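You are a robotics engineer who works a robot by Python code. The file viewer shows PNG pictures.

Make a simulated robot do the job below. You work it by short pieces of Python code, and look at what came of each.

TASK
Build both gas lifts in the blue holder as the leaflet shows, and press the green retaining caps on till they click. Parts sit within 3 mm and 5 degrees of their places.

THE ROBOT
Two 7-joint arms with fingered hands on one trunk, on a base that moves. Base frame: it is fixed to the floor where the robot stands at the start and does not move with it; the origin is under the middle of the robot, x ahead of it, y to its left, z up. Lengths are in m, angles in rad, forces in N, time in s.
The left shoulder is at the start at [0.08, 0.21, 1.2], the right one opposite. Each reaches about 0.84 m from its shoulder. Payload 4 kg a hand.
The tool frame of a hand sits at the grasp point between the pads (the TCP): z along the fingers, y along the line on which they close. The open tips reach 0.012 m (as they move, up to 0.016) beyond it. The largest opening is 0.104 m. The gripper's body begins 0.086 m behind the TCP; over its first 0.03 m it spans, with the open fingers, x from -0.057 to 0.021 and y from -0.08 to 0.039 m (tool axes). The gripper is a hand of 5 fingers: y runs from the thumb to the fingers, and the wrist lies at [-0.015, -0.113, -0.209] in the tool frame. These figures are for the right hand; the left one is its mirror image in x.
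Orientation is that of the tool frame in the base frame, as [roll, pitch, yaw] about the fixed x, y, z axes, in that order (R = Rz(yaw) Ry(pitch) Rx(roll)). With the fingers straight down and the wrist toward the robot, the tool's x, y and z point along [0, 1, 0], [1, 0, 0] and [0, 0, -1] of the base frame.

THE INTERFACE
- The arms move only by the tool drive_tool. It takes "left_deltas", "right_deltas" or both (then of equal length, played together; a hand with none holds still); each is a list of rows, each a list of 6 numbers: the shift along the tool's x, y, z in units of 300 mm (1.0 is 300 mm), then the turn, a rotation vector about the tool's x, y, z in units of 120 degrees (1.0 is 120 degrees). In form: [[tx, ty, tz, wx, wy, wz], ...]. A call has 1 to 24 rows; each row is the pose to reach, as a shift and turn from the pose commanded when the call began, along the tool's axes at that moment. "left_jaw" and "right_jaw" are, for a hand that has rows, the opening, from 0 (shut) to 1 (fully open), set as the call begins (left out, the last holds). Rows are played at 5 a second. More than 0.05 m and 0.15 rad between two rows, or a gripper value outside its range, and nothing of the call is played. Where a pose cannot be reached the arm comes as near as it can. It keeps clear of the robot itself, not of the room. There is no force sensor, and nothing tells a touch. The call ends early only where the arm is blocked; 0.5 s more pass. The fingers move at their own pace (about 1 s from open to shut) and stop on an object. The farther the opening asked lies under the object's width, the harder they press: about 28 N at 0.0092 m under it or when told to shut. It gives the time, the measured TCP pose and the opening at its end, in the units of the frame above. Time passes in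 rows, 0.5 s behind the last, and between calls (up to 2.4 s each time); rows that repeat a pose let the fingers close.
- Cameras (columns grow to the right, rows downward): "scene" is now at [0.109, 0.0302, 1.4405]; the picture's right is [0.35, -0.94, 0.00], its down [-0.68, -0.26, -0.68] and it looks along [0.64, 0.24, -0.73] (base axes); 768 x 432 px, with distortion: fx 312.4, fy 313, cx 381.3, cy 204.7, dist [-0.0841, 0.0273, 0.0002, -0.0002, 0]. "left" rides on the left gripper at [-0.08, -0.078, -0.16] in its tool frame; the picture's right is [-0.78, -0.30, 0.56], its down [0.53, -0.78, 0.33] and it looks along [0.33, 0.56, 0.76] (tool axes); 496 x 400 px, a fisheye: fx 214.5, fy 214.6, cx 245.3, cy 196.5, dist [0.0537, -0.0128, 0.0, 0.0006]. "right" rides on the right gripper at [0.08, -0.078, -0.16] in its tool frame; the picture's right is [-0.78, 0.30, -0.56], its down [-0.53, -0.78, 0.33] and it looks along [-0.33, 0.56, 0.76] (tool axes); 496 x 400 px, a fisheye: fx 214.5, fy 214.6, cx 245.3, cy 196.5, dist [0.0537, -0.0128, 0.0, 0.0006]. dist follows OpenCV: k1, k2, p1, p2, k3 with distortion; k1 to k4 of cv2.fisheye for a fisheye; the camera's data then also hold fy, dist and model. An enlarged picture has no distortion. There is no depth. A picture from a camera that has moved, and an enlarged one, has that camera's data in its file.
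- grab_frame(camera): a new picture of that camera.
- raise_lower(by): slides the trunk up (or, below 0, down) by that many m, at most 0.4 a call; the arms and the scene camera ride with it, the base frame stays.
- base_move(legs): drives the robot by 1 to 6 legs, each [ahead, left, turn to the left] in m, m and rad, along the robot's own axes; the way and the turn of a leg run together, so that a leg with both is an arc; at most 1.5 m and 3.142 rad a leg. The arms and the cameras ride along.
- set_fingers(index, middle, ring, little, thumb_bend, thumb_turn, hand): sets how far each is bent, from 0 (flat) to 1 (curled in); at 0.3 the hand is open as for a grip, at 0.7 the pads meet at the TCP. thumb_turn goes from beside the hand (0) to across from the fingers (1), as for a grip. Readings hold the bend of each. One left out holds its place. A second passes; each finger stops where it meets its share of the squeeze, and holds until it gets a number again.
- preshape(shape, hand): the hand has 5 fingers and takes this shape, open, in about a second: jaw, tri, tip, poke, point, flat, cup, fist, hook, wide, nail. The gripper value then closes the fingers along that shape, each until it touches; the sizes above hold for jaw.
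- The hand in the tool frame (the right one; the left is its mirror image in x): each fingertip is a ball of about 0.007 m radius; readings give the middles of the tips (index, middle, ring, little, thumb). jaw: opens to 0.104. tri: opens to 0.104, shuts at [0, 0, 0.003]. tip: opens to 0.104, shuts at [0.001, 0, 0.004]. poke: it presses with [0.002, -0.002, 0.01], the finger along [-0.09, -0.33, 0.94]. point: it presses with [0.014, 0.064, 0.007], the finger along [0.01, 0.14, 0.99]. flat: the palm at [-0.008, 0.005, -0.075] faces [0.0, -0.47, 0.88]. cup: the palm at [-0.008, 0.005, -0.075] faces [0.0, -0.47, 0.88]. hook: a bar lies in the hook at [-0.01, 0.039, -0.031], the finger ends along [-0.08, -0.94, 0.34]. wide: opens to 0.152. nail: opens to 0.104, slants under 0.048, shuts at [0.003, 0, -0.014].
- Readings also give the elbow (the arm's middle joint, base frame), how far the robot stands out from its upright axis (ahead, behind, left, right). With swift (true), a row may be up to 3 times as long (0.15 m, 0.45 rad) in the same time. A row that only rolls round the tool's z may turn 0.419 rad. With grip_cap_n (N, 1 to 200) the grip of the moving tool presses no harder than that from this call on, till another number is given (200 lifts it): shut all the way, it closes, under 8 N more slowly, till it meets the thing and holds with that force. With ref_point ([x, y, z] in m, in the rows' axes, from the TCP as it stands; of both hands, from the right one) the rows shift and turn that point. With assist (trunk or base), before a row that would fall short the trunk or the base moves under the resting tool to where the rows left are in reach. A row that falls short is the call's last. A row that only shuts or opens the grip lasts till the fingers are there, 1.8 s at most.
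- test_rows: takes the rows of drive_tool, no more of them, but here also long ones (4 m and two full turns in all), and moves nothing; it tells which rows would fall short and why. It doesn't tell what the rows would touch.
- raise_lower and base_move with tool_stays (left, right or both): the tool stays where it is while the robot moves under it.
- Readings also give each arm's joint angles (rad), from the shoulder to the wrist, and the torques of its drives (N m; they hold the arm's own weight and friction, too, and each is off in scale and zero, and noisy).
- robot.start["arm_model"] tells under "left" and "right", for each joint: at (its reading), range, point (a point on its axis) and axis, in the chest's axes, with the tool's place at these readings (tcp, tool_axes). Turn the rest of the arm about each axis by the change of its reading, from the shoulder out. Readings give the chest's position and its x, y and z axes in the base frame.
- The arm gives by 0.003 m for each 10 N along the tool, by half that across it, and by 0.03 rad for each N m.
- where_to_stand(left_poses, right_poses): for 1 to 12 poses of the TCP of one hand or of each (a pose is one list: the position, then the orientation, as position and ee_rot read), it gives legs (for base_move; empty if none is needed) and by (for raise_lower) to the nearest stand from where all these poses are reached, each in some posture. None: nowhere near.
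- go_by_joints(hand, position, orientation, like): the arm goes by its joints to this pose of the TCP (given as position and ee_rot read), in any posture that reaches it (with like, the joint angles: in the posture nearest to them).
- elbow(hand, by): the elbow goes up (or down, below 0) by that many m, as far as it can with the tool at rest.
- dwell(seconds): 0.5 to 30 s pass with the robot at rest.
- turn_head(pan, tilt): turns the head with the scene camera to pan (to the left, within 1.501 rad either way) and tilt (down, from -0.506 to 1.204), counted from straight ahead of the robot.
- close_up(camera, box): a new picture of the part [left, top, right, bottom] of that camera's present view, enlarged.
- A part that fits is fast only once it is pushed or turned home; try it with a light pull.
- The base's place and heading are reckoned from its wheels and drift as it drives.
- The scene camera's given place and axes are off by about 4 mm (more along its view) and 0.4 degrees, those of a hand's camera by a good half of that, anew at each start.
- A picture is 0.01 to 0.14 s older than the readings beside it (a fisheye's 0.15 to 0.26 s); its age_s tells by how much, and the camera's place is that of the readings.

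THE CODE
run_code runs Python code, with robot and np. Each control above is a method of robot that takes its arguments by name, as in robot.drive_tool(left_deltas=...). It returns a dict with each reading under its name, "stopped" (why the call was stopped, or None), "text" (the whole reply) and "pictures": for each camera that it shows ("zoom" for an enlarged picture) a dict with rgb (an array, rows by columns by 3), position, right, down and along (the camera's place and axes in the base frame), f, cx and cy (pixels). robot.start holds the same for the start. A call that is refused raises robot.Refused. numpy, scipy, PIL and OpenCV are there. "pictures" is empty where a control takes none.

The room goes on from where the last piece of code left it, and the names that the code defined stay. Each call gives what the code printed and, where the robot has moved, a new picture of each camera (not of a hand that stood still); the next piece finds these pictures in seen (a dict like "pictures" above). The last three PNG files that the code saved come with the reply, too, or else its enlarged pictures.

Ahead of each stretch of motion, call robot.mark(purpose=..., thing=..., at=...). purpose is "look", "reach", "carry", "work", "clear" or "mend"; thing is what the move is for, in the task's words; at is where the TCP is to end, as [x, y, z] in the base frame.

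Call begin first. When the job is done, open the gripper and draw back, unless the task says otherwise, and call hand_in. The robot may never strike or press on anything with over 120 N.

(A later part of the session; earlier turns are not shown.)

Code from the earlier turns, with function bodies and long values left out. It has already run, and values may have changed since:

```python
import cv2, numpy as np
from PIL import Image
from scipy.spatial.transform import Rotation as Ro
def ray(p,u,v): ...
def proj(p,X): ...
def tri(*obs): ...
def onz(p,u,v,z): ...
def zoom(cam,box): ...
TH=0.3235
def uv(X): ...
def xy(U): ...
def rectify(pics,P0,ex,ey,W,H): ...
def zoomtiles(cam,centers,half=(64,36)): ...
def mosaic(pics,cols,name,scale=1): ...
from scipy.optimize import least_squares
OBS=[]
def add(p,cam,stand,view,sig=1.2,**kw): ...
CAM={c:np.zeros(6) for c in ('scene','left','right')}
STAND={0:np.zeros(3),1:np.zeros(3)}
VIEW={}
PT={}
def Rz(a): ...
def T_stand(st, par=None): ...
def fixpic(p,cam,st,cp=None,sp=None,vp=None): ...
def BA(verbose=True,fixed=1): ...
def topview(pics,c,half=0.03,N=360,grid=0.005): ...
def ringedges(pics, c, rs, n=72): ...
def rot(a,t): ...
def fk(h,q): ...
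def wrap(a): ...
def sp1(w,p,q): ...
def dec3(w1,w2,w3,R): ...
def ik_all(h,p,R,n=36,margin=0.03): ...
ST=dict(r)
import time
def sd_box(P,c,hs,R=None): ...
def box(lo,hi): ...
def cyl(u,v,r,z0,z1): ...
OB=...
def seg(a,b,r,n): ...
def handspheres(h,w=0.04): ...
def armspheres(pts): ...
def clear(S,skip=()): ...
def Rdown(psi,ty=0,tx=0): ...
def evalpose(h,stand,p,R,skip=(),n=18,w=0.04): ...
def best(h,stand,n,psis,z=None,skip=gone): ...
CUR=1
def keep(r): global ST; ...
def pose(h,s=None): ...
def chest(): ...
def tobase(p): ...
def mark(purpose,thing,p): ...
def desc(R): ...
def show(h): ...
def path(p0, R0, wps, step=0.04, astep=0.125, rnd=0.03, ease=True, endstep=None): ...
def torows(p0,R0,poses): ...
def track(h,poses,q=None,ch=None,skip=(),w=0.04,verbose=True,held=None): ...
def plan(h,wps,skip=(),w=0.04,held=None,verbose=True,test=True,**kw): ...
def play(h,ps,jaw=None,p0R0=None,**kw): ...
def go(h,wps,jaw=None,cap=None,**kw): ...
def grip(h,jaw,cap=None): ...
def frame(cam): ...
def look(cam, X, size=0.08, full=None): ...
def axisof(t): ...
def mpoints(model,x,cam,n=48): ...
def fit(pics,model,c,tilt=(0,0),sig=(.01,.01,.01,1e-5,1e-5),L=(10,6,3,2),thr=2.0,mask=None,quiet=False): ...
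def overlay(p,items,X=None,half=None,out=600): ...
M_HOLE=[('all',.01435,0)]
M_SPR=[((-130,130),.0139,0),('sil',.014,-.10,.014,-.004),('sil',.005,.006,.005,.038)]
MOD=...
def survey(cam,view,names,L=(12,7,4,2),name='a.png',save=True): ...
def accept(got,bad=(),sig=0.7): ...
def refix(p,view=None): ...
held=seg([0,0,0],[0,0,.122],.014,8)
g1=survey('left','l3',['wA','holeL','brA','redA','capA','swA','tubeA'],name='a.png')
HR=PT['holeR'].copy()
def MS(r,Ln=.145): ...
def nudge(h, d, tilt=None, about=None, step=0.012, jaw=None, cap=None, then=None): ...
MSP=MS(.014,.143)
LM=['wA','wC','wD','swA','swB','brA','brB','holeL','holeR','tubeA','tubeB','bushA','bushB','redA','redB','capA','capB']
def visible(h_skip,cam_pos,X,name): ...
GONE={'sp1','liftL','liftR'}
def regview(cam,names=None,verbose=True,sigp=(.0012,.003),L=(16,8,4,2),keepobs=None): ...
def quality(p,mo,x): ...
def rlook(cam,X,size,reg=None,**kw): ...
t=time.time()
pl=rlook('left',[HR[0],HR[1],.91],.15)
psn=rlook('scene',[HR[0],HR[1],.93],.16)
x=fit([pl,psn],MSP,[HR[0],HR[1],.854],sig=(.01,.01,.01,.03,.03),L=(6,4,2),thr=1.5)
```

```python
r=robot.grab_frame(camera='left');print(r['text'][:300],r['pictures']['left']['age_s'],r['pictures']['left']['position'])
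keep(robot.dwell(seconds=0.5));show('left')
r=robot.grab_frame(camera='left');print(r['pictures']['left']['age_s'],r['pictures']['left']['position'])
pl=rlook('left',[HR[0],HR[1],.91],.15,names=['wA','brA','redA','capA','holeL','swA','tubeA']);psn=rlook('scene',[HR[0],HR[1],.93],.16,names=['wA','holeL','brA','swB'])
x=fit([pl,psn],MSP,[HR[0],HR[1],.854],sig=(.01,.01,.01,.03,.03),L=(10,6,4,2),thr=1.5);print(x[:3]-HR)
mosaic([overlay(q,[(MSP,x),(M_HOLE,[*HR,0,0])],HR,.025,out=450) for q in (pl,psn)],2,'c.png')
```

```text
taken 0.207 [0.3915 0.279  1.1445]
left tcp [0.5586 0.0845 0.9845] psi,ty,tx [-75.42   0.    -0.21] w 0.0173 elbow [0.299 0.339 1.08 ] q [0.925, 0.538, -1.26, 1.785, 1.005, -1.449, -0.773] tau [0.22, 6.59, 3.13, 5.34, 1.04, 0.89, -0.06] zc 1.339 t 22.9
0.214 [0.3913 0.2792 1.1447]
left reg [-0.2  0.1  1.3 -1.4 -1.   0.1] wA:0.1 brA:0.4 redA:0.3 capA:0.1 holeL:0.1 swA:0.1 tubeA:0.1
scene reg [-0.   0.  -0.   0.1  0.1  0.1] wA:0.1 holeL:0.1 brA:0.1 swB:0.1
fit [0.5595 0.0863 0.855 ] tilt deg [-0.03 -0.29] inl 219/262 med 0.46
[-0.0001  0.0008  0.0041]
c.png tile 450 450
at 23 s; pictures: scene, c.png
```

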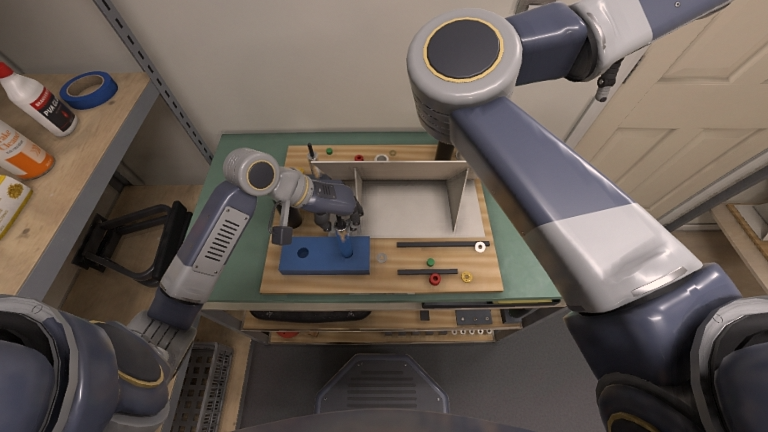

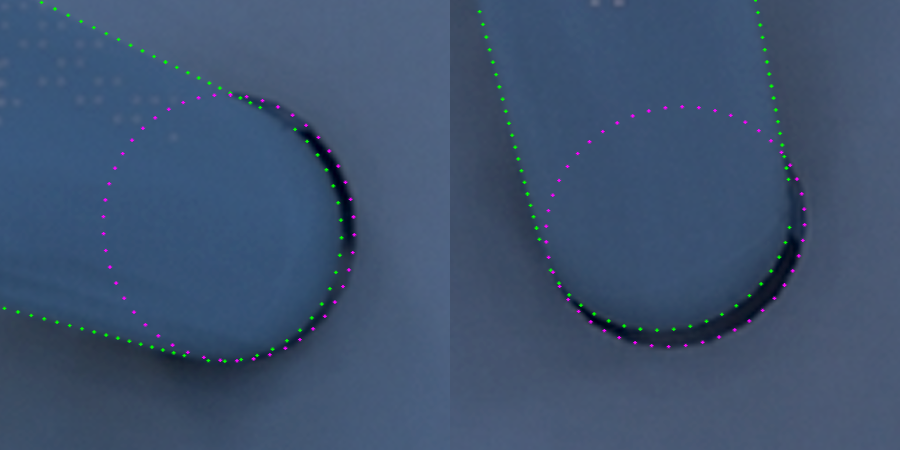

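```python
import inspect
LOOSE={'l2','l3'}
def BA(verbose=True,fixed=1,drop=True):
    from collections import defaultdict
    cnt=defaultdict(set)
    for o in OBS: cnt[o[4]].add(o[3])
    names=[n for n in cnt if len(cnt[n])>1]
    obs=[o for o in OBS if o[4] in names]
    views=sorted({o[3] for o in obs});sts=sorted({o[2] for o in obs});cams=['scene','left','right']
    for n in names:
        if n not in PT: PT[n]=tri(*[(fixpic(o[0],o[1],o[2]),o[5],o[6]) for o in obs if o[4]==n])[0]
    x0=np.concatenate([CAM[c] for c in cams]+[STAND[s] for s in sts]+[VIEW.get(v,np.zeros(6)) for v in views]+[PT[n] for n in names])
    i1=18;i2=i1+3*len(sts);i3=i2+6*len(views)
    # every observation as a direction in its raw camera frame
    Rc=[];pos=[];dd=[];wt=[]
    for o in obs:
        p=o[0];M=np.stack([p['right'],p['down'],p['along']],1);U,_,Vt=np.linalg.svd(M);M=U@Vt
        q=dict(p);q['right'],q['down'],q['along']=np.eye(3);d=ray(q,o[5],o[6])[1]
        Rc.append(M);pos.append(p['position']);dd.append(d);wt.append(min(p['f'],2200 if o[1]=='scene' else 1400)/o[7])
    Rc=np.array(Rc);pos=np.array(pos);dd=np.array(dd);wt=np.array(wt)
    e1=np.cross(dd,[0,1,0]);e1/=np.linalg.norm(e1,axis=1)[:,None];e2=np.cross(dd,e1)
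    ci=np.array([cams.index(o[1]) for o in obs]);si=np.array([sts.index(o[2]) for o in obs]);vi=np.array([views.index(o[3]) for o in obs]);ni=np.array([names.index(o[4]) for o in obs])
    pri=np.concatenate([[.003,.003,.005,.005,.005,.005],[.002,.002,.003,.003,.003,.003]*2]+[[1e-6]*3 if s==fixed else [.02,.02,.02] for s in sts]+[[.004]*3+[.002]*3 if v in LOOSE else [.0004]*3+[.001]*3 for v in views])
    def res(x):
        cp=x[:18].reshape(3,6)[ci]+x[i2:i3].reshape(-1,6)[vi];sp=x[i1:i2].reshape(-1,3)[si];P=x[i3:].reshape(-1,3)[ni].copy()
        P[:,:2]-=sp[:,:2];a=TH-sp[:,2];c,s=np.cos(a),np.sin(a);P=np.stack([c*P[:,0]-s*P[:,1],s*P[:,0]+c*P[:,1],P[:,2]],1)
        Q=np.einsum('nij,ni->nj',Rc,P-pos)-cp[:,:3];Q=Ro.from_rotvec(-cp[:,3:]).apply(Q);Q/=np.linalg.norm(Q,axis=1)[:,None]
        return np.concatenate([(np.stack([(Q*e1).sum(1),(Q*e2).sum(1)],1)*wt[:,None]).ravel(),x[:i3]/pri])
    x=least_squares(res,x0,loss='soft_l1',x_scale=0.001).x
    for k,c in enumerate(cams): CAM[c]=x[6*k:6*k+6]
    for k,s in enumerate(sts): STAND[s]=x[i1+3*k:i1+3*k+3]
    for k,v in enumerate(views): VIEW[v]=x[i2+6*k:i2+6*k+6]
    for k,n in enumerate(names): PT[n]=x[i3+3*k:i3+3*k+3]
    rr=res(x)[:2*len(obs)].reshape(-1,2)
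    print('BA rms %.2f'%np.sqrt((rr**2).mean()),'outliers',[(o[3],o[4]) for o,e in zip(obs,rr) if np.hypot(*e)>2.5])
    if verbose: print({c:np.round(CAM[c]*1000,1) for c in CAM},'holes',PT['holeL'],PT['holeR'],'wA',PT['wA'],'swB',PT['swB'])
regview('left',['wA','brA','redA','capA','holeL','swA','tubeA'],keepobs='l4')
BA();print(VIEW['l2'],VIEW['l3'],VIEW['l4'])
def settle(): keep(robot.dwell(seconds=0.5))
HL=PT['holeL'].copy();HR=PT['holeR'].copy()
pl=refix(pl,'l4');psn=rlook('scene',[HR[0],HR[1],.93],.16,names=['wA','holeL','brA','swB'])
x=fit([pl,psn],MSP,HR+[0,0,.004],sig=(.01,.01,.01,.03,.03),L=(6,4,2),thr=1.5);print(x[:3]-HR)
mosaic([overlay(q,[(MSP,x),(M_HOLE,[*HR,0,0])],HR,.025,out=350) for q in (pl,psn)],2,'c.png')
```

```text
left reg [-0.2  0.2  1.3 -1.3 -1.1  0.1] wA:0.1 brA:0.4 redA:0.3 capA:0.1 holeL:0.1 swA:0.0 tubeA:0.1
BA rms 0.36 outliers [('l0', 'wD')]
{'scene': array([-1.7,  0.8, -0.4, -7.9, -2.3, -2.2]), 'left': array([-2.1,  1.4, -3.5,  3.3,  1.1, -2.2]), 'right': array([-0.1,  0.7,  0.5, -1.4,  0.1, -0. ])} holes [0.5585 0.1962 0.8495] [0.5597 0.0862 0.8493] wA [0.5601 0.0006 0.817 ] swB [ 0.9141 -0.034   0.8163]
[ 0.0005  0.0008 -0.0001  0.0005 -0.0007  0.0003] [ 0.0005 -0.0001 -0.0012  0.001   0.0009  0.0004] [ 0.0001  0.0001  0.0002 -0.0004  0.     -0.0001]
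scene reg [ 0.   0.  -0.  -0.   0.1  0.1] wA:0.1 holeL:0.0 brA:0.0 swB:0.0
fit [0.5592 0.087  0.8542] tilt deg [ 0.09 -0.31] inl 221/262 med 0.31
[-0.0005  0.0008  0.0049]
c.png tile 350 350
at 23 s; pictures: c.png
```

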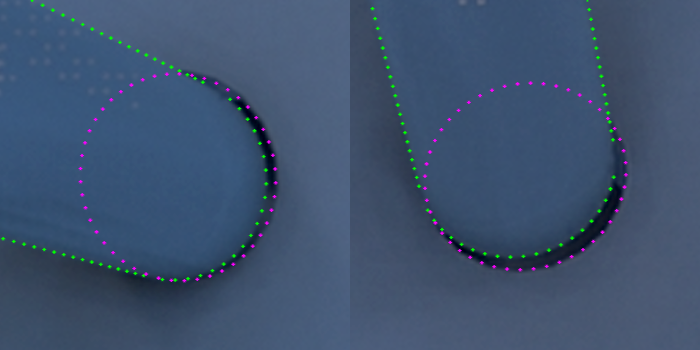

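```python
mark("carry","gas spring",[HR[0],HR[1],.955])
nudge('left',[.0004,-.0008,-.002],then=[0,0,-.008],step=0.004);settle();show('left')
pl=look('left',[HR[0],HR[1],.91],.15);psn=look('scene',[HR[0],HR[1],.93],.16)
MSP2=MSP[1:]
x=fit([pl,psn],MSP2,HR+[0,0,-.005],sig=(.01,.01,.01,.03,.03),L=(10,6,4,2),thr=1.5);print(x[:3]-HR)
mosaic([overlay(q,[],HR,.025,out=350) for q in (pl,psn)],2,'c.png')
```

```text
left tcp [0.5604 0.0853 0.9713] psi,ty,tx [-75.3   -0.11  -0.55] w 0.0175 elbow [0.294 0.333 1.074] q [0.944, 0.506, -1.278, 1.758, 0.991, -1.424, -0.813] tau [0.68, 6.01, 2.89, 5.34, 1.05, 0.89, -0.03] zc 1.339 t 24.7
left tcp [0.5603 0.0852 0.9713] psi,ty,tx [-75.3   -0.23  -0.55] w 0.0175 elbow [0.294 0.333 1.074] q [0.944, 0.506, -1.278, 1.758, 0.991, -1.424, -0.813] tau [0.65, 6.35, 2.93, 5.25, 1.02, 0.84, -0.02] zc 1.339 t 25.2
fit [0.5594 0.0857 0.8399] tilt deg [-0.   -0.12] inl 191/222 med 0.40
[-0.0002 -0.0004 -0.0094]
c.png tile 350 350
at 25 s; pictures: scene, left, c.png
```

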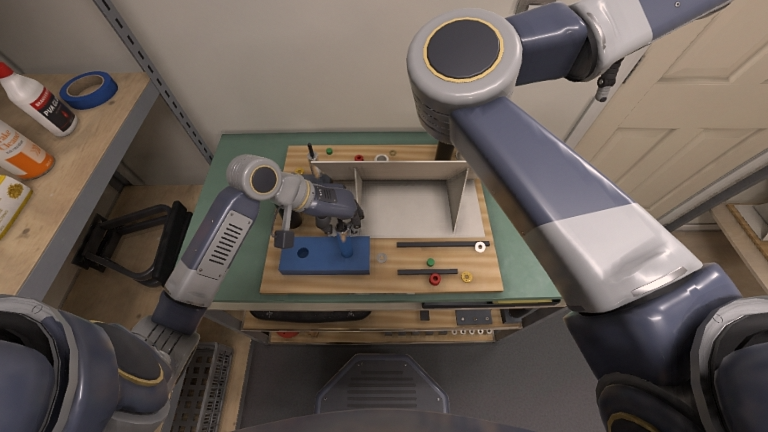

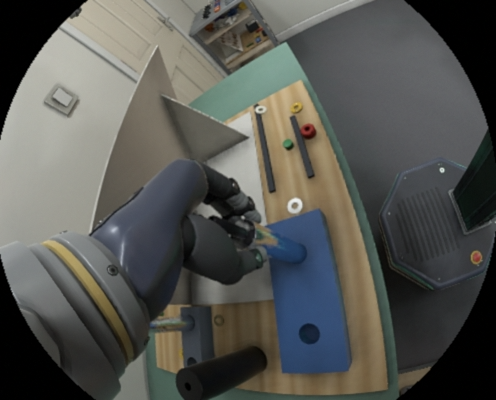

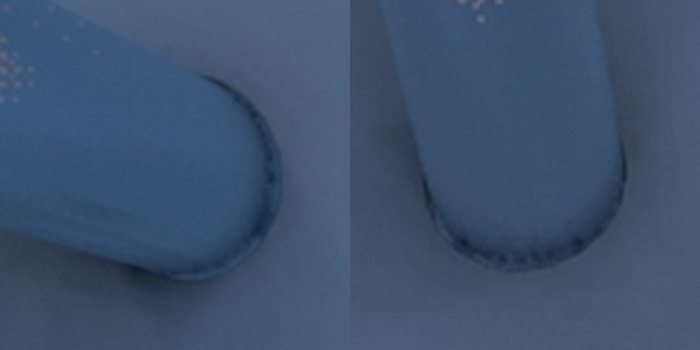

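```python
ph=look('scene',HL,.05)
best_=max((quality(ph,[((135,225),.01435,0)],np.array([HL[0],HL[1],HL[2]-d,0,0])),-abs(d-.025),d) for d in np.arange(.015,.036,.001));print(best_)
print([(round(d,3),round(quality(ph,[((135,225),.01435,0)],np.array([HL[0],HL[1],HL[2]-d,0,0])),2)) for d in np.arange(.019,.031,.001)])
dep=best_[2]
nudge('left',[0,0,-(dep-.0094)-.002],step=0.007);settle()
pl=look('left',[HR[0],HR[1],.91],.15);psn=look('scene',[HR[0],HR[1],.93],.16)
MSP3=[('sil',.014,0.03,.014,.11)]+MSP[2:]
x=fit([pl,psn],MSP3,HR+[0,0,-dep],sig=(.01,.01,.01,.03,.03),L=(10,6,4,2),thr=1.5);print(x[:3]-HR);show('left')
mosaic([overlay(q,[(MSP3,x)],out=400) for q in (pl,psn)],2,'c.png')
```

```text
(np.float64(1.0), np.float64(-6.938893903907228e-18), np.float64(0.02500000000000001))
[(np.float64(0.019), np.float64(0.33)), (np.float64(0.02), np.float64(0.0)), (np.float64(0.021), np.float64(0.0)), (np.float64(0.022), np.float64(0.0)), (np.float64(0.023), np.float64(1.0)), (np.float64(0.024), np.float64(1.0)), (np.float64(0.025), np.float64(1.0)), (np.float64(0.026), np.float64(0.83)), (np.float64(0.027), np.float64(0.0)), (np.float64(0.028), np.float64(0.0)), (np.float64(0.029), np.float64(0.0)), (np.float64(0.03), np.float64(0.08))]
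left tcp [0.559  0.084  0.9575] psi,ty,tx [-75.3    0.    -0.84] w 0.0178 elbow [0.289 0.331 1.071] q [0.962, 0.476, -1.295, 1.728, 0.972, -1.398, -0.855] tau [-0.42, 5.6, 1.19, 2.69, 0.42, 0.19, -0.02] zc 1.3396 t 26.5
fit [0.5577 0.0851 0.8271] tilt deg [0.76 0.13] inl 124/182 med 0.52
[-0.002  -0.0011 -0.0221]
left tcp [0.5591 0.084  0.9575] psi,ty,tx [-75.3    0.    -0.84] w 0.0178 elbow [0.287 0.327 1.07 ] q [0.96, 0.476, -1.295, 1.728, 0.972, -1.398, -0.855] tau [0.18, 5.21, 1.08, 2.86, 0.3, 0.37, -0.03] zc 1.3394 t 27.0
c.png tile 400 400
at 27 s; pictures: scene, left, c.png
```

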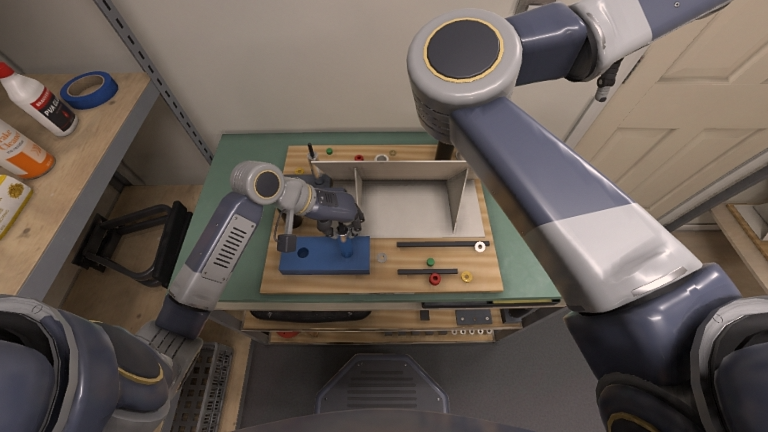

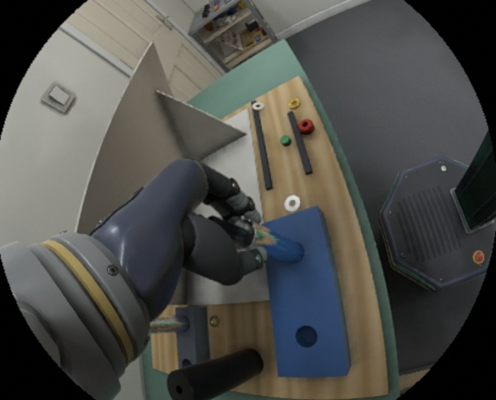

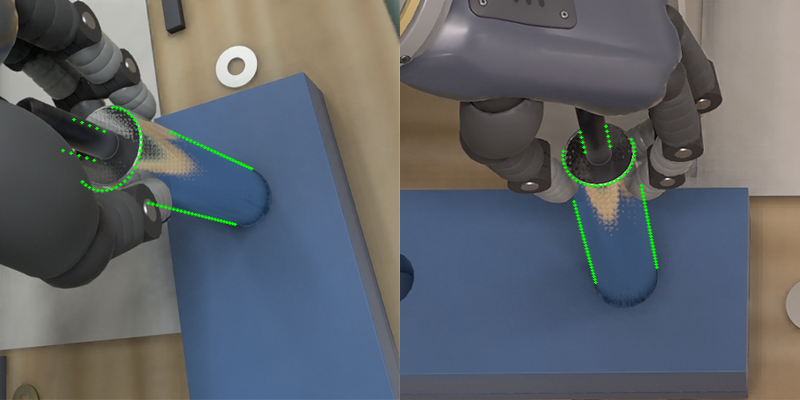

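```python
CMD={}
p,R=pose('left');CMD['left']=(np.array([.5597,.0848,.954]),Rdown(-75.3,0,-0.4));CMD['right']=pose('right')
def blend(h,a=0.3):
    p,R=pose(h);c,Rc=CMD[h];CMD[h]=(c+a*(p-c),Rc@Ro.from_rotvec(a*Ro.from_matrix(Rc.T@R).as_rotvec()).as_matrix())
def show(h):
    p,R=pose(h);Rw,tw=T_stand(CUR)
    print(h,'tcp',p,'err',np.round((p-CMD[h][0])*1000,1),'ori',desc(R),'w',ST[h+'_grip_width'],'elb',np.round(Rw@np.array(ST[h+'_elbow'])+tw,2),'q',np.round(ST[h+'_joint angles'],2),'tau',np.round(ST[h+'_joint torques'],1),'zc %.3f'%ST['chest position'][2],'t',ST['clock'])
def plan(h,wps,skip=(),w=0.04,held=None,verbose=True,test=False,**kw):
    p0,R0=CMD[h];ps=path(p0,R0,wps,**kw);track(h,ps,skip=tuple(skip)+tuple(GONE),w=w,held=held,verbose=verbose)
    if test:
        sub=ps if len(ps)<=24 else [ps[int(round(i))] for i in np.linspace(0,len(ps)-1,24)]
        t=robot.test_rows(**{h+'_deltas':torows(p0,R0,sub)});print(t['text'].split('\n')[0][:500])
    return ps
def play(h,ps,jaw=None,quiet=False,**kw):
    for i in range(0,len(ps),24):
        p0,R0=CMD[h];a={h+'_deltas':torows(p0,R0,ps[i:i+24])}
        if jaw is not None and i==0: a[h+'_jaw']=float(np.clip(jaw,0,1))
        r=keep(robot.drive_tool(**a,**kw))
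        CMD[h]=ps[i:i+24][-1]
        if r.get('stopped') or np.linalg.norm(pose(h)[0]-CMD[h][0])>0.02:
            print('!!! fell short',r['text'][:400]);break
    if not quiet: show(h)
    return r
def go(h,wps,jaw=None,cap=None,quiet=False,**kw):
    return play(h,path(*CMD[h],wps,**kw),jaw,quiet=quiet,**({} if cap is None else dict(grip_cap_n=cap)))
def nudge(h,d,tilt=None,about=None,step=0.012,jaw=None,cap=None,then=None,rest=True):
    p,R=CMD[h];p1=p+np.array(d,float);R1=R
    if tilt is not None:
        a=axisof(tilt);k=np.cross(a,[0,0,1.]);Q=Ro.from_rotvec(k).as_matrix();ab=p if about is None else np.array(about)
        p1=ab+Q@(p-ab)+np.array(d,float);R1=Q@R
    w=[(p1,R1)]
    if then is not None: w.append((p1+np.array(then,float),None))
    r=go(h,w,jaw=jaw,cap=cap,step=step,rnd=0.002,quiet=True)
    if rest: settle()
    show(h);return r
OB['liftR']=cyl(.5597,.0862,.014,.8,1.013);GONE={'sp1','liftL'}
SP2=PT['sp2'].copy();print(SP2)
mark("clear","gas spring",[HR[0],HR[1],1.05])
grip('left',0.5)
ps=plan('left',[([HR[0],HR[1],1.06],None),([.61,.18,1.125],None),([.765,.19,1.125],Rdown(-65)),([SP2[0],SP2[1],1.025],None)],skip=('liftR',),w=0.055)
mark("reach","gas spring",[SP2[0],SP2[1],.946])
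play('left',ps);settle();blend('left')
pl=look('left',SP2,.11);psn=look('scene',SP2,.16)
x=fit([pl,psn],M_SPR,SP2,sig=(.01,.01,.002,.01,.01),L=(8,4,2))
mosaic([overlay(q,[(M_SPR,x)],out=400) for q in (pl,psn)],2,'c.png')
```

```text
[0.7795 0.178  0.9577]
left tcp [0.5591 0.0854 0.9532] err [-0.6  0.6 -0.8] ori [-75.3   -0.11  -0.66] w 0.0515 elb [0.28 0.33 1.07] q [ 0.97  0.47 -1.3   1.72  0.97 -1.4  -0.86] tau [ 0.2  6.   2.4  4.8  0.8  0.6 -0. ] zc 1.338 t 28.7
[[-0.0087, 0.0339, 0.0046], [0.0089, 0.032, 0.003], [0.0239, -0.0077, -0.0565], [0.036, -0.0095, -0.063], [-0.0003, -0.0335, 0.0029]]
rows 14 maxerr 0.0000 arm 0.104 screen hand 0.017 screen held 9.000 None end q [ 0.47  1.09 -0.88  0.83  1.31 -1.33 -1.04] elbow [0.453 0.341 1.189]
left tcp [0.7794 0.1773 1.0263] err [-0.1 -0.7  1.3] ori [-64.82   0.23  -0.03] w 0.0517 elb [0.45 0.35 1.19] q [ 0.49  1.08 -0.9   0.87  1.31 -1.32 -1.02] tau [ 1.2 14.4  3.6  4.   0.8  0.6  0. ] zc 1.340 t 32.1
fit [0.7795 0.1785 0.9585] tilt deg [-0.08 -0.01] inl 186/236 med 0.35
c.png tile 400 400
at 33 s; pictures: scene, left, c.png
```

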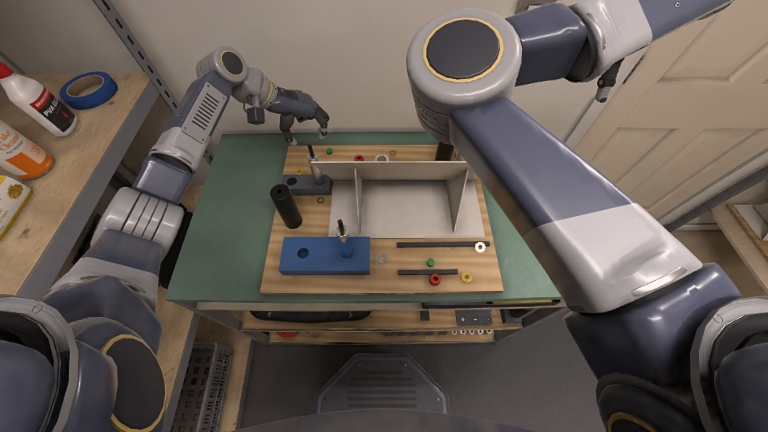

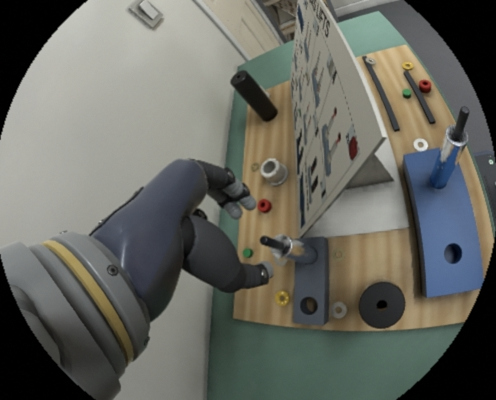

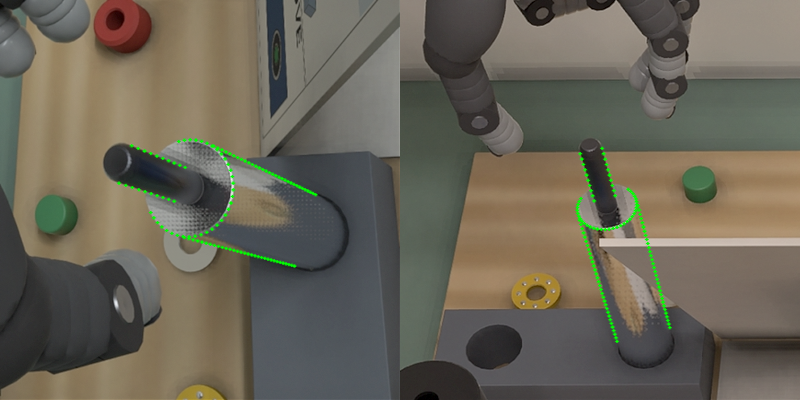

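```python
regview('left',keepobs='l5');BA()
zz=[look('left',[0.808-0.148*a,v,0.815+0.263*a],0.2) for a in (0.3,0.75) for v in (-.18,.05)]
Image.fromarray(rectify(zz,np.array([0.658,-0.285,1.088]),np.array([0,0.44,0]),np.array([0.155,0,-0.276]),1100,780)).save('a.png')
go('left',[([.7795,.1785,.946],Rdown(-65))],step=0.03)
grip('left',0.0,cap=20)
mark("carry","gas spring",[HL[0],HL[1],.955])
p=CMD['left'][0]
go('left',[([p[0],p[1],1.01],None)],step=0.02)
```

```text
left reg [-0.  -0.8 -0.2  0.   0.9  0.9] wA:0.3 wD:0.4 swA:0.4 swB:0.1 brB:2.2 tubeA:0.1 tubeB:0.5 bushA:0.7 redB:0.4 capA:0.5 capB:0.9
BA rms 0.36 outliers [('l0', 'wD')]
{'scene': array([-1.4,  0.7, -0.4, -7.9, -2.6, -2.7]), 'left': array([-2.1,  1.5, -3.1,  3.5,  0.9, -2.4]), 'right': array([ 0.1,  0.6,  0.7, -0.8,  0.2, -0.3])} holes [0.5589 0.1963 0.8487] [0.5602 0.0862 0.8485] wA [0.5606 0.0004 0.8162] swB [ 0.915  -0.0339  0.8157]
left tcp [0.7785 0.1791 0.9472] err [-1.   0.6  1.2] ori [-64.93  -0.    -0.15] w 0.0517 elb [0.44 0.33 1.17] q [ 0.44  0.99 -0.88  0.7   1.3  -1.2  -1.18] tau [ 1.2 14.6  2.4  4.2  0.8  0.3  0. ] zc 1.340 t 34.0
left tcp [0.7781 0.1795 0.9469] err [-1.4  1.   0.9] ori [-64.93  -0.    -0.15] w 0.0202 elb [0.44 0.33 1.17] q [ 0.44  0.99 -0.88  0.71  1.29 -1.2  -1.18] tau [ 0.9 14.7  2.6  4.4  0.9  0.3 -0. ] zc 1.340 t 35.7
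[[-0.0091, 0.0163, 0.0035], [0.0098, 0.0159, 0.0042], [0.0256, -0.0072, -0.0572], [0.036, -0.0079, -0.0638], [-0.0006, -0.0192, 0.0029]]
left tcp [0.7807 0.1804 1.0092] err [ 1.2  1.9 -0.8] ori [-64.93  -0.    -0.15] w 0.0173 elb [0.45 0.34 1.18] q [ 0.48  1.06 -0.89  0.82  1.31 -1.3  -1.06] tau [ 0.1 16.7  3.9  4.4  1.2  0.5 -0. ] zc 1.341 t 37.1
at 37 s; pictures: scene, left, a.png
```

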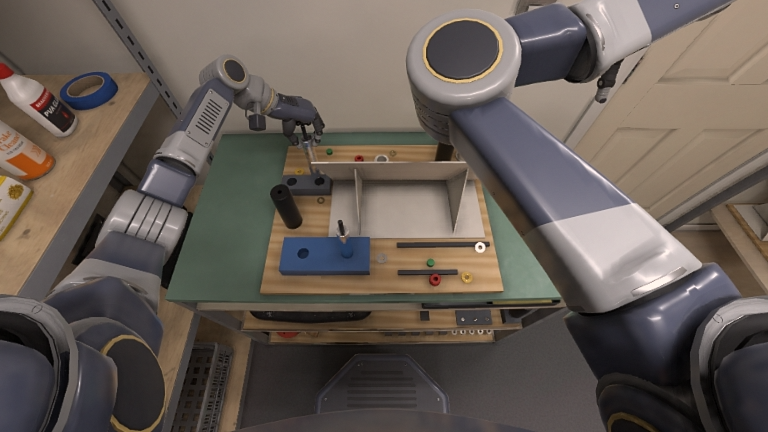

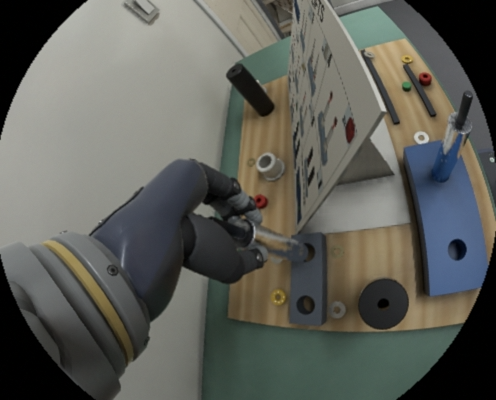

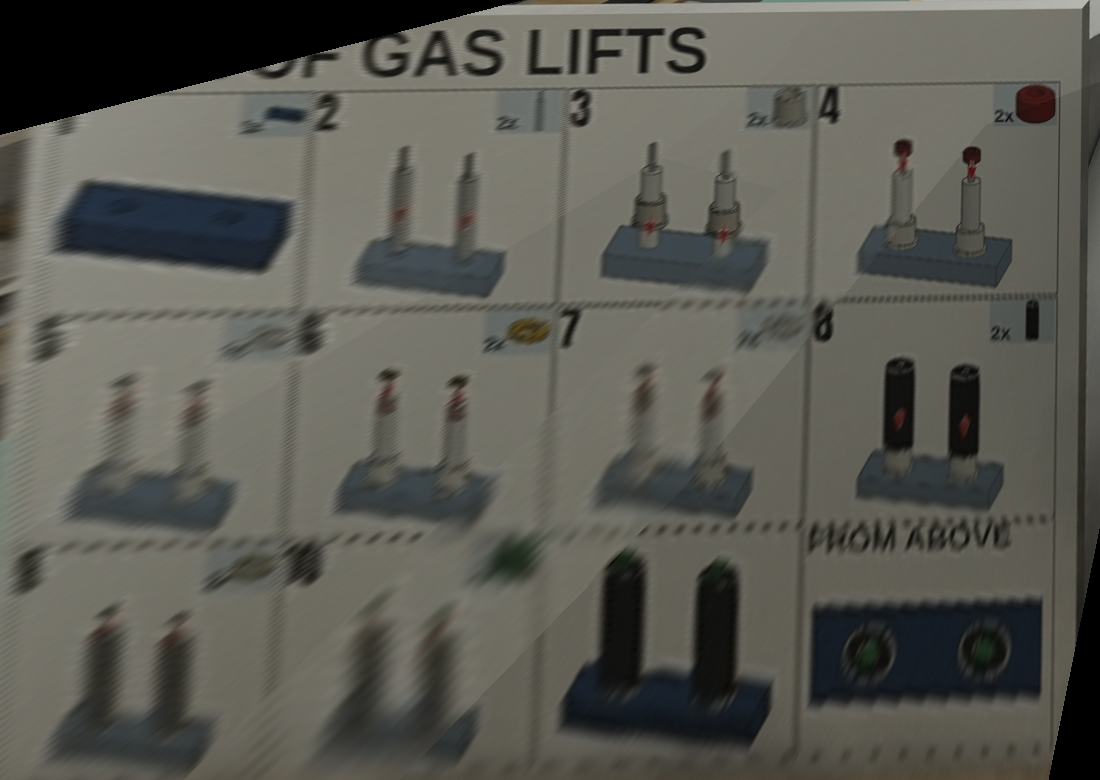

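```python
GONE|={'sp2'};HL=PT['holeL'].copy();HR=PT['holeR'].copy();print(HL)
ps=plan('left',[([.775,.188,1.12],None),([.60,.197,1.12],Rdown(-75)),([HL[0],HL[1],1.03],None),([HL[0],HL[1]-.001,.983],None)],skip=('stand',),w=0.028,held=held)
play('left',ps);settle()
pl=rlook('left',[HL[0],HL[1],.91],.15,names=['wA','brA','redA','capA','swA','tubeA','wD']);psn=rlook('scene',[HL[0],HL[1],.93],.16,names=['wA','brA','swB','redB'])
x=fit([pl,psn],MSP,HL+[0,0,.005],sig=(.01,.01,.01,.03,.03),L=(14,8,4,2),thr=1.5);print(x[:3]-HL)
mosaic([overlay(q,[(MSP,x),(M_HOLE,[*HL,0,0])],out=400) for q in (pl,psn)]+[overlay(q,[(MSP,x),(M_HOLE,[*HL,0,0])],HL,.025,out=400) for q in (pl,psn)],4,'c.png')
```

```text
[0.5589 0.1963 0.8487]
rows 13 maxerr 0.0001 arm 0.149 shelf hand 0.035 screen held 0.000 holder end q [ 1.18  0.54 -1.17  1.72  1.12 -1.62 -1.08] elbow [0.269 0.351 1.079]
left tcp [0.5587 0.196  0.9817] err [-0.2  0.7 -1.3] ori [-74.9   -0.06  -0.03] w 0.0168 elb [0.27 0.35 1.08] q [ 1.18  0.54 -1.18  1.72  1.12 -1.61 -1.07] tau [0.7 7.2 2.9 5.1 1.2 0.5 0. ] zc 1.341 t 40.2
left reg [-1.4  1.  -1.5 -0.  -1.8  0.4] wA:0.3 brA:0.2 redA:0.2 capA:0.1 tubeA:0.1
scene reg [ 0.   0.1 -0.1  0.2 -0.   0.1] wA:0.2 brA:0.0 swB:0.1 redB:0.2
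fit [0.5579 0.1975 0.8524] tilt deg [ 0.78 -0.16] inl 210/262 med 0.32
[-0.001   0.0012  0.0037]
c.png tile 400 400
at 41 s; pictures: scene, left, c.png
```

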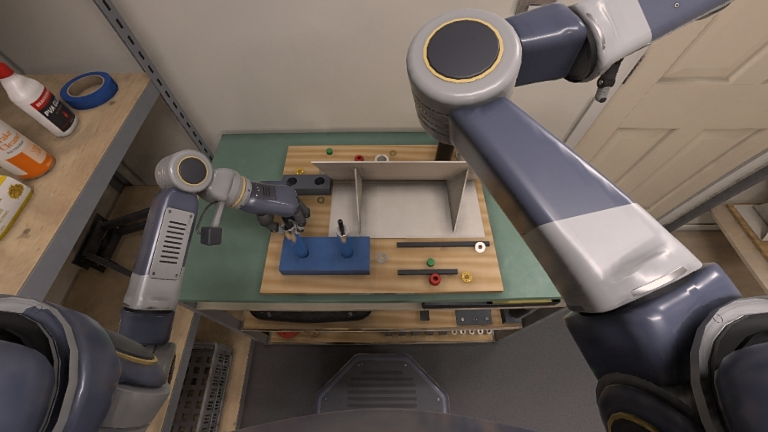

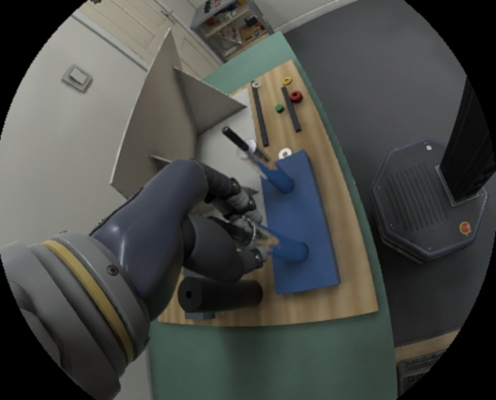

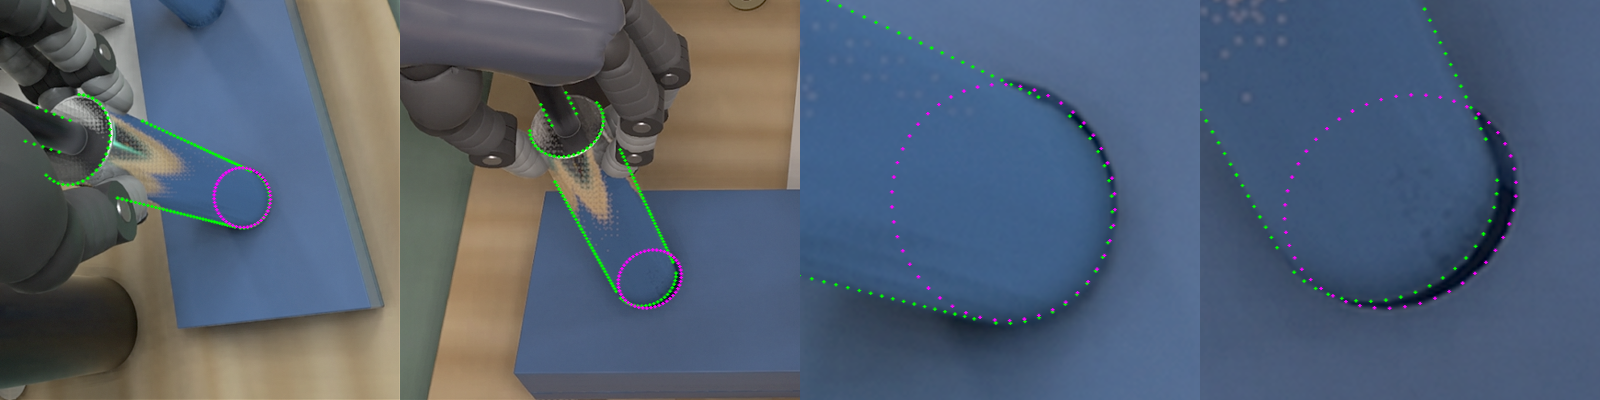

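```python
nudge('left',[.0008,-.0012,-.001],tilt=x[3:]*0.7,about=x[:3],then=[0,0,-.010],step=0.004)
pl=look('left',[HL[0],HL[1],.91],.15);psn=look('scene',[HL[0],HL[1],.93],.16)
x=fit([pl,psn],MSP2,HL+[0,0,-.007],sig=(.01,.01,.01,.03,.03),L=(10,6,4,2),thr=1.5);print(x[:3]-HL)
mosaic([overlay(q,[],HL,.025,out=300) for q in (pl,psn)],2,'c.png')
```

```text
left tcp [0.5584 0.195  0.9719] err [-0.1  0.6 -0.1] ori [-74.96   0.29  -0.55] w 0.0171 elb [0.26 0.34 1.07] q [ 1.22  0.51 -1.2   1.71  1.1  -1.6  -1.11] tau [0.  6.1 2.7 5.2 1.3 0.5 0. ] zc 1.341 t 42.5
fit [0.5592 0.1959 0.8419] tilt deg [-0.33  0.21] inl 161/222 med 0.47
[ 0.0003 -0.0004 -0.0068]
c.png tile 300 300
at 43 s; pictures: scene, left, c.png
```

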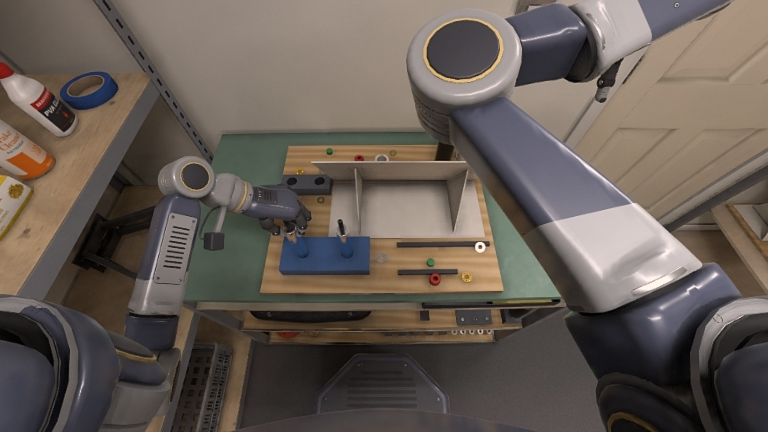

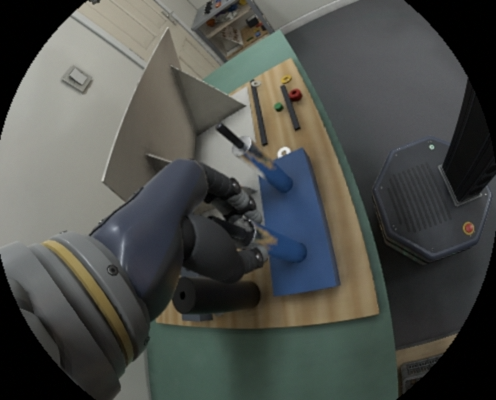

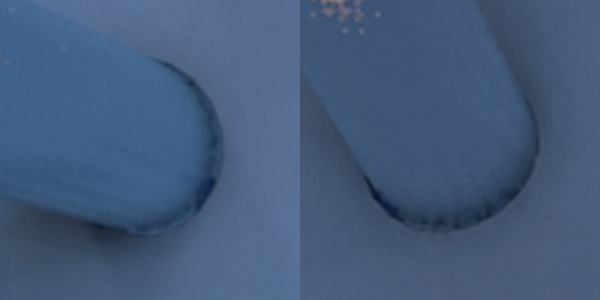

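```python
nudge('left',[0,0,-.018],step=0.007,rest=False)
mark("clear","gas spring",[.43,.38,.94])
grip('left',0.5)
OB['liftL']=cyl(.5589,.1963,.014,.8,1.013);GONE-={'liftL'}
ps=plan('left',[([HL[0],HL[1],1.05],None),([.46,.34,1.04],Rdown(-50)),([.43,.37,.95],Rdown(-45))],skip=('liftL',),w=0.055)
ql=track('left',ps,verbose=False)[-1][4]
c,Rc=chest()
def chest_at(phi,zc=None,vb=0.004,ub=0.146): 
    Q=Rz(np.radians(phi));return np.array([ub,vb,c[2] if zc is None else zc])+Q@[0.0047,-0.004,0],Q
for phi in (20,40,55):
    o=track('left',[ps[-1]],q=ql,ch=chest_at(phi));ql=o[-1][4]
pr,Rr=pose('right')
for phi,zc in ((55,1.34),(55,1.30),(62,1.32)):
    ch=chest_at(phi,zc);p0=ch[0]+ch[1]@Rc.T@(pr-c);R0=ch[1]@Rc.T@Rr;print(phi,zc,p0,desc(R0))
    for n,psi in (('bushA',50),('bushA',75),('bushB',20),('redB',60)):
        P=PT[n];print(n,psi,end=' ')
        pp=path(p0,R0,[([P[0],P[1],1.1],Rdown(psi)),([P[0],P[1],P[2]-.005],None)])
        o=track('right',pp,ch=ch,w=0.06)
        print('   then',end=' ');track('right',path(*pp[-1],[([P[0],P[1],1.15],None),([.58,.15,1.15],Rdown(75)),([.56,.19,1.05],None),([.56,.19,.945],None)]),q=o[-1][4],ch=ch,skip=('liftL',))
```

```text
left tcp [0.5579 0.1945 0.9561] err [-0.6  0.2  2.1] ori [-74.96   0.4   -0.55] w 0.017 elb [0.26 0.34 1.07] q [ 1.23  0.48 -1.21  1.68  1.07 -1.57 -1.16] tau [ 0.2  5.7  1.1  2.3  0.4  0.  -0.1] zc 1.339 t 44.0
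left tcp [0.5578 0.1939 0.953 ] err [-0.7 -0.4 -1. ] ori [-74.96   0.29  -0.55] w 0.0519 elb [0.25 0.34 1.07] q [ 1.24  0.47 -1.22  1.68  1.07 -1.57 -1.16] tau [0.8 6.6 2.4 4.2 0.9 0.4 0. ] zc 1.339 t 45.6
[[-0.0091, 0.033, 0.0044], [0.0095, 0.0329, 0.004], [0.0253, -0.007, -0.0562], [0.0355, -0.0078, -0.0624], [-0.0002, -0.0354, 0.0028]]
rows 11 maxerr 0.0000 arm 0.094 shelf hand 0.029 liftR held 9.000 None end q [ 1.86  0.14 -0.84  1.82  0.8  -1.96 -1.52] elbow [0.206 0.231 1.041]
rows 1 maxerr 0.0000 arm 0.094 shelf hand 0.124 shelf held 9.000 None end q [ 1.37  0.33 -1.06  1.71  0.94 -1.69 -1.24] elbow [0.123 0.31  1.053]
rows 1 maxerr 0.0000 arm 0.094 shelf hand 0.124 shelf held 9.000 None end q [ 0.74  0.6  -1.08  1.48  1.11 -1.46 -1.09] elbow [0.081 0.376 1.087]
rows 1 maxerr 0.0000 arm 0.094 shelf hand 0.124 shelf held 9.000 None end q [ 0.3   0.77 -1.06  1.22  1.23 -1.35 -1.12] elbow [0.072 0.387 1.119]
55 1.34 [0.7323 0.2574 1.2736] [54.97 -0.03  0.  ]
bushA 50 rows 17 maxerr 0.0000 arm 0.012 screen hand 0.006 screen held 9.000 None end q [ 0.5   1.07  1.88  0.98 -0.56 -1.15 -1.88] elbow [0.598 0.084 1.201]
   then rows 23 maxerr 0.0001 arm 0.025 screen hand 0.016 screen held 9.000 None end q [-0.78  1.24  2.21  2.02 -0.33 -1.41 -1.99] elbow [0.306 0.229 1.254]
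bushA 75 rows 17 maxerr 0.0001 arm 0.031 screen hand 0.020 screen held 9.000 None end q [ 0.7   1.07  1.78  0.68 -0.74 -1.31 -2.08] elbow [0.621 0.036 1.201]
   then rows 23 maxerr 0.0001 arm 0.043 screen hand 0.023 liftR held 9.000 None end q [-0.76  1.26  2.22  2.02 -0.34 -1.4  -2.02] elbow [0.31  0.231 1.26 ]
bushB 20 rows 23 maxerr 0.0001 arm 0.026 screen hand 0.027 tubeB held 9.000 None end q [ 1.25  1.08  1.75  0.44 -0.74 -0.91 -1.58] elbow [ 0.631 -0.109  1.203]
   then rows 28 maxerr 0.0001 arm 0.039 screen hand 0.023 liftR held 9.000 None end q [-0.76  1.26  2.22  2.02 -0.34 -1.4  -2.02] elbow [0.311 0.232 1.262]
redB 60 rows 16 maxerr 0.0000 arm 0.011 screen hand 0.020 screen held 9.000 None end q [ 0.56  1.03  1.79  0.63 -0.64 -1.03 -1.79] elbow [0.601 0.068 1.19 ]
   then rows 23 maxerr 0.0001 arm 0.023 screen hand 0.023 liftR held 9.000 None end q [-0.78  1.23  2.21  2.02 -0.32 -1.41 -1.99] elbow [0.305 0.228 1.253]
55 1.3 [0.7323 0.2574 1.2336] [54.97 -0.03  0.  ]
bushA 50 rows 16 maxerr 0.0000 arm 0.005 screen hand 0.006 screen held 9.000 None end q [ 0.45  1.14  1.87  1.1  -0.6  -1.23 -1.86] elbow [0.6   0.099 1.182]
   then rows 23 maxerr 0.0001 arm 0.017 screen hand 0.016 screen held 9.000 None end q [-0.79  1.31  2.11  2.11 -0.43 -1.48 -1.94] elbow [0.3   0.232 1.232]
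bushA 75 rows 16 maxerr 0.0001 arm 0.023 screen hand 0.020 screen held 9.000 None end q [ 0.63  1.15  1.79  0.83 -0.77 -1.41 -2.09] elbow [0.624 0.056 1.182]
   then rows 23 maxerr 0.0001 arm 0.034 screen hand 0.023 liftR held 9.000 None end q [-0.78  1.32  2.12  2.11 -0.44 -1.47 -1.96] elbow [0.303 0.234 1.237]
bushB 20 rows 22 maxerr 0.0001 arm 0.022 screen hand 0.027 tubeB held 9.000 None end q [ 1.15  1.16  1.77  0.63 -0.74 -1.02 -1.6 ] elbow [ 0.645 -0.086  1.184]
   then rows 28 maxerr 0.0001 arm 0.035 screen hand 0.023 liftR held 9.000 None end q [-0.78  1.32  2.11  2.11 -0.43 -1.47 -1.96] elbow [0.302 0.234 1.237]
redB 60 rows 16 maxerr 0.0000 arm -0.000 screen hand 0.020 screen held 9.000 None end q [ 0.48  1.11  1.8   0.79 -0.65 -1.13 -1.79] elbow [0.599 0.091 1.17 ]
   then rows 23 maxerr 0.0001 arm 0.011 screen hand 0.023 liftR held 9.000 None end q [-0.79  1.3   2.1   2.11 -0.42 -1.48 -1.94] elbow [0.299 0.232 1.231]
62 1.32 [0.697  0.3269 1.2536] [61.97 -0.03  0.  ]
bushA 50 rows 18 maxerr 0.0000 arm 0.014 screen hand 0.006 screen held 9.000 None end q [ 0.66  1.11  1.89  1.05 -0.6  -1.23 -1.93] elbow [0.614 0.105 1.193]
   then rows 23 maxerr 0.0001 arm 0.026 screen hand 0.016 screen held 9.000 None end q [-0.57  1.31  2.23  2.12 -0.38 -1.5  -2.12] elbow [0.335 0.266 1.255]
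bushA 75 rows 18 maxerr 0.0001 arm 0.032 screen hand 0.020 screen held 9.000 None end q [ 0.84  1.12  1.8   0.77 -0.79 -1.39 -2.13] elbow [0.634 0.06  1.193]
   then rows 23 maxerr 0.0001 arm 0.043 screen hand 0.023 liftR held 9.000 None end q [-0.56  1.33  2.24  2.12 -0.39 -1.49 -2.14] elbow [0.339 0.268 1.261]
bushB 20 rows 24 maxerr 0.0001 arm 0.025 screen hand 0.027 tubeB held 9.000 None end q [ 1.42  1.13  1.75  0.45 -0.79 -0.97 -1.59] elbow [ 0.638 -0.097  1.194]
   then rows 28 maxerr 0.0001 arm 0.038 screen hand 0.023 liftR held 9.000 None end q [-0.55  1.33  2.24  2.12 -0.4  -1.49 -2.15] elbow [0.34  0.268 1.262]
redB 60 rows 18 maxerr 0.0000 arm 0.009 screen hand 0.020 screen held 9.000 None end q [ 0.67  1.07  1.82  0.75 -0.65 -1.12 -1.86] elbow [0.611 0.099 1.181]
   then rows 23 maxerr 0.0001 arm 0.021 screen hand 0.023 liftR held 9.000 None end q [-0.57  1.31  2.23  2.12 -0.38 -1.5  -2.12] elbow [0.334 0.266 1.254]
at 46 s; pictures: scene, left
```

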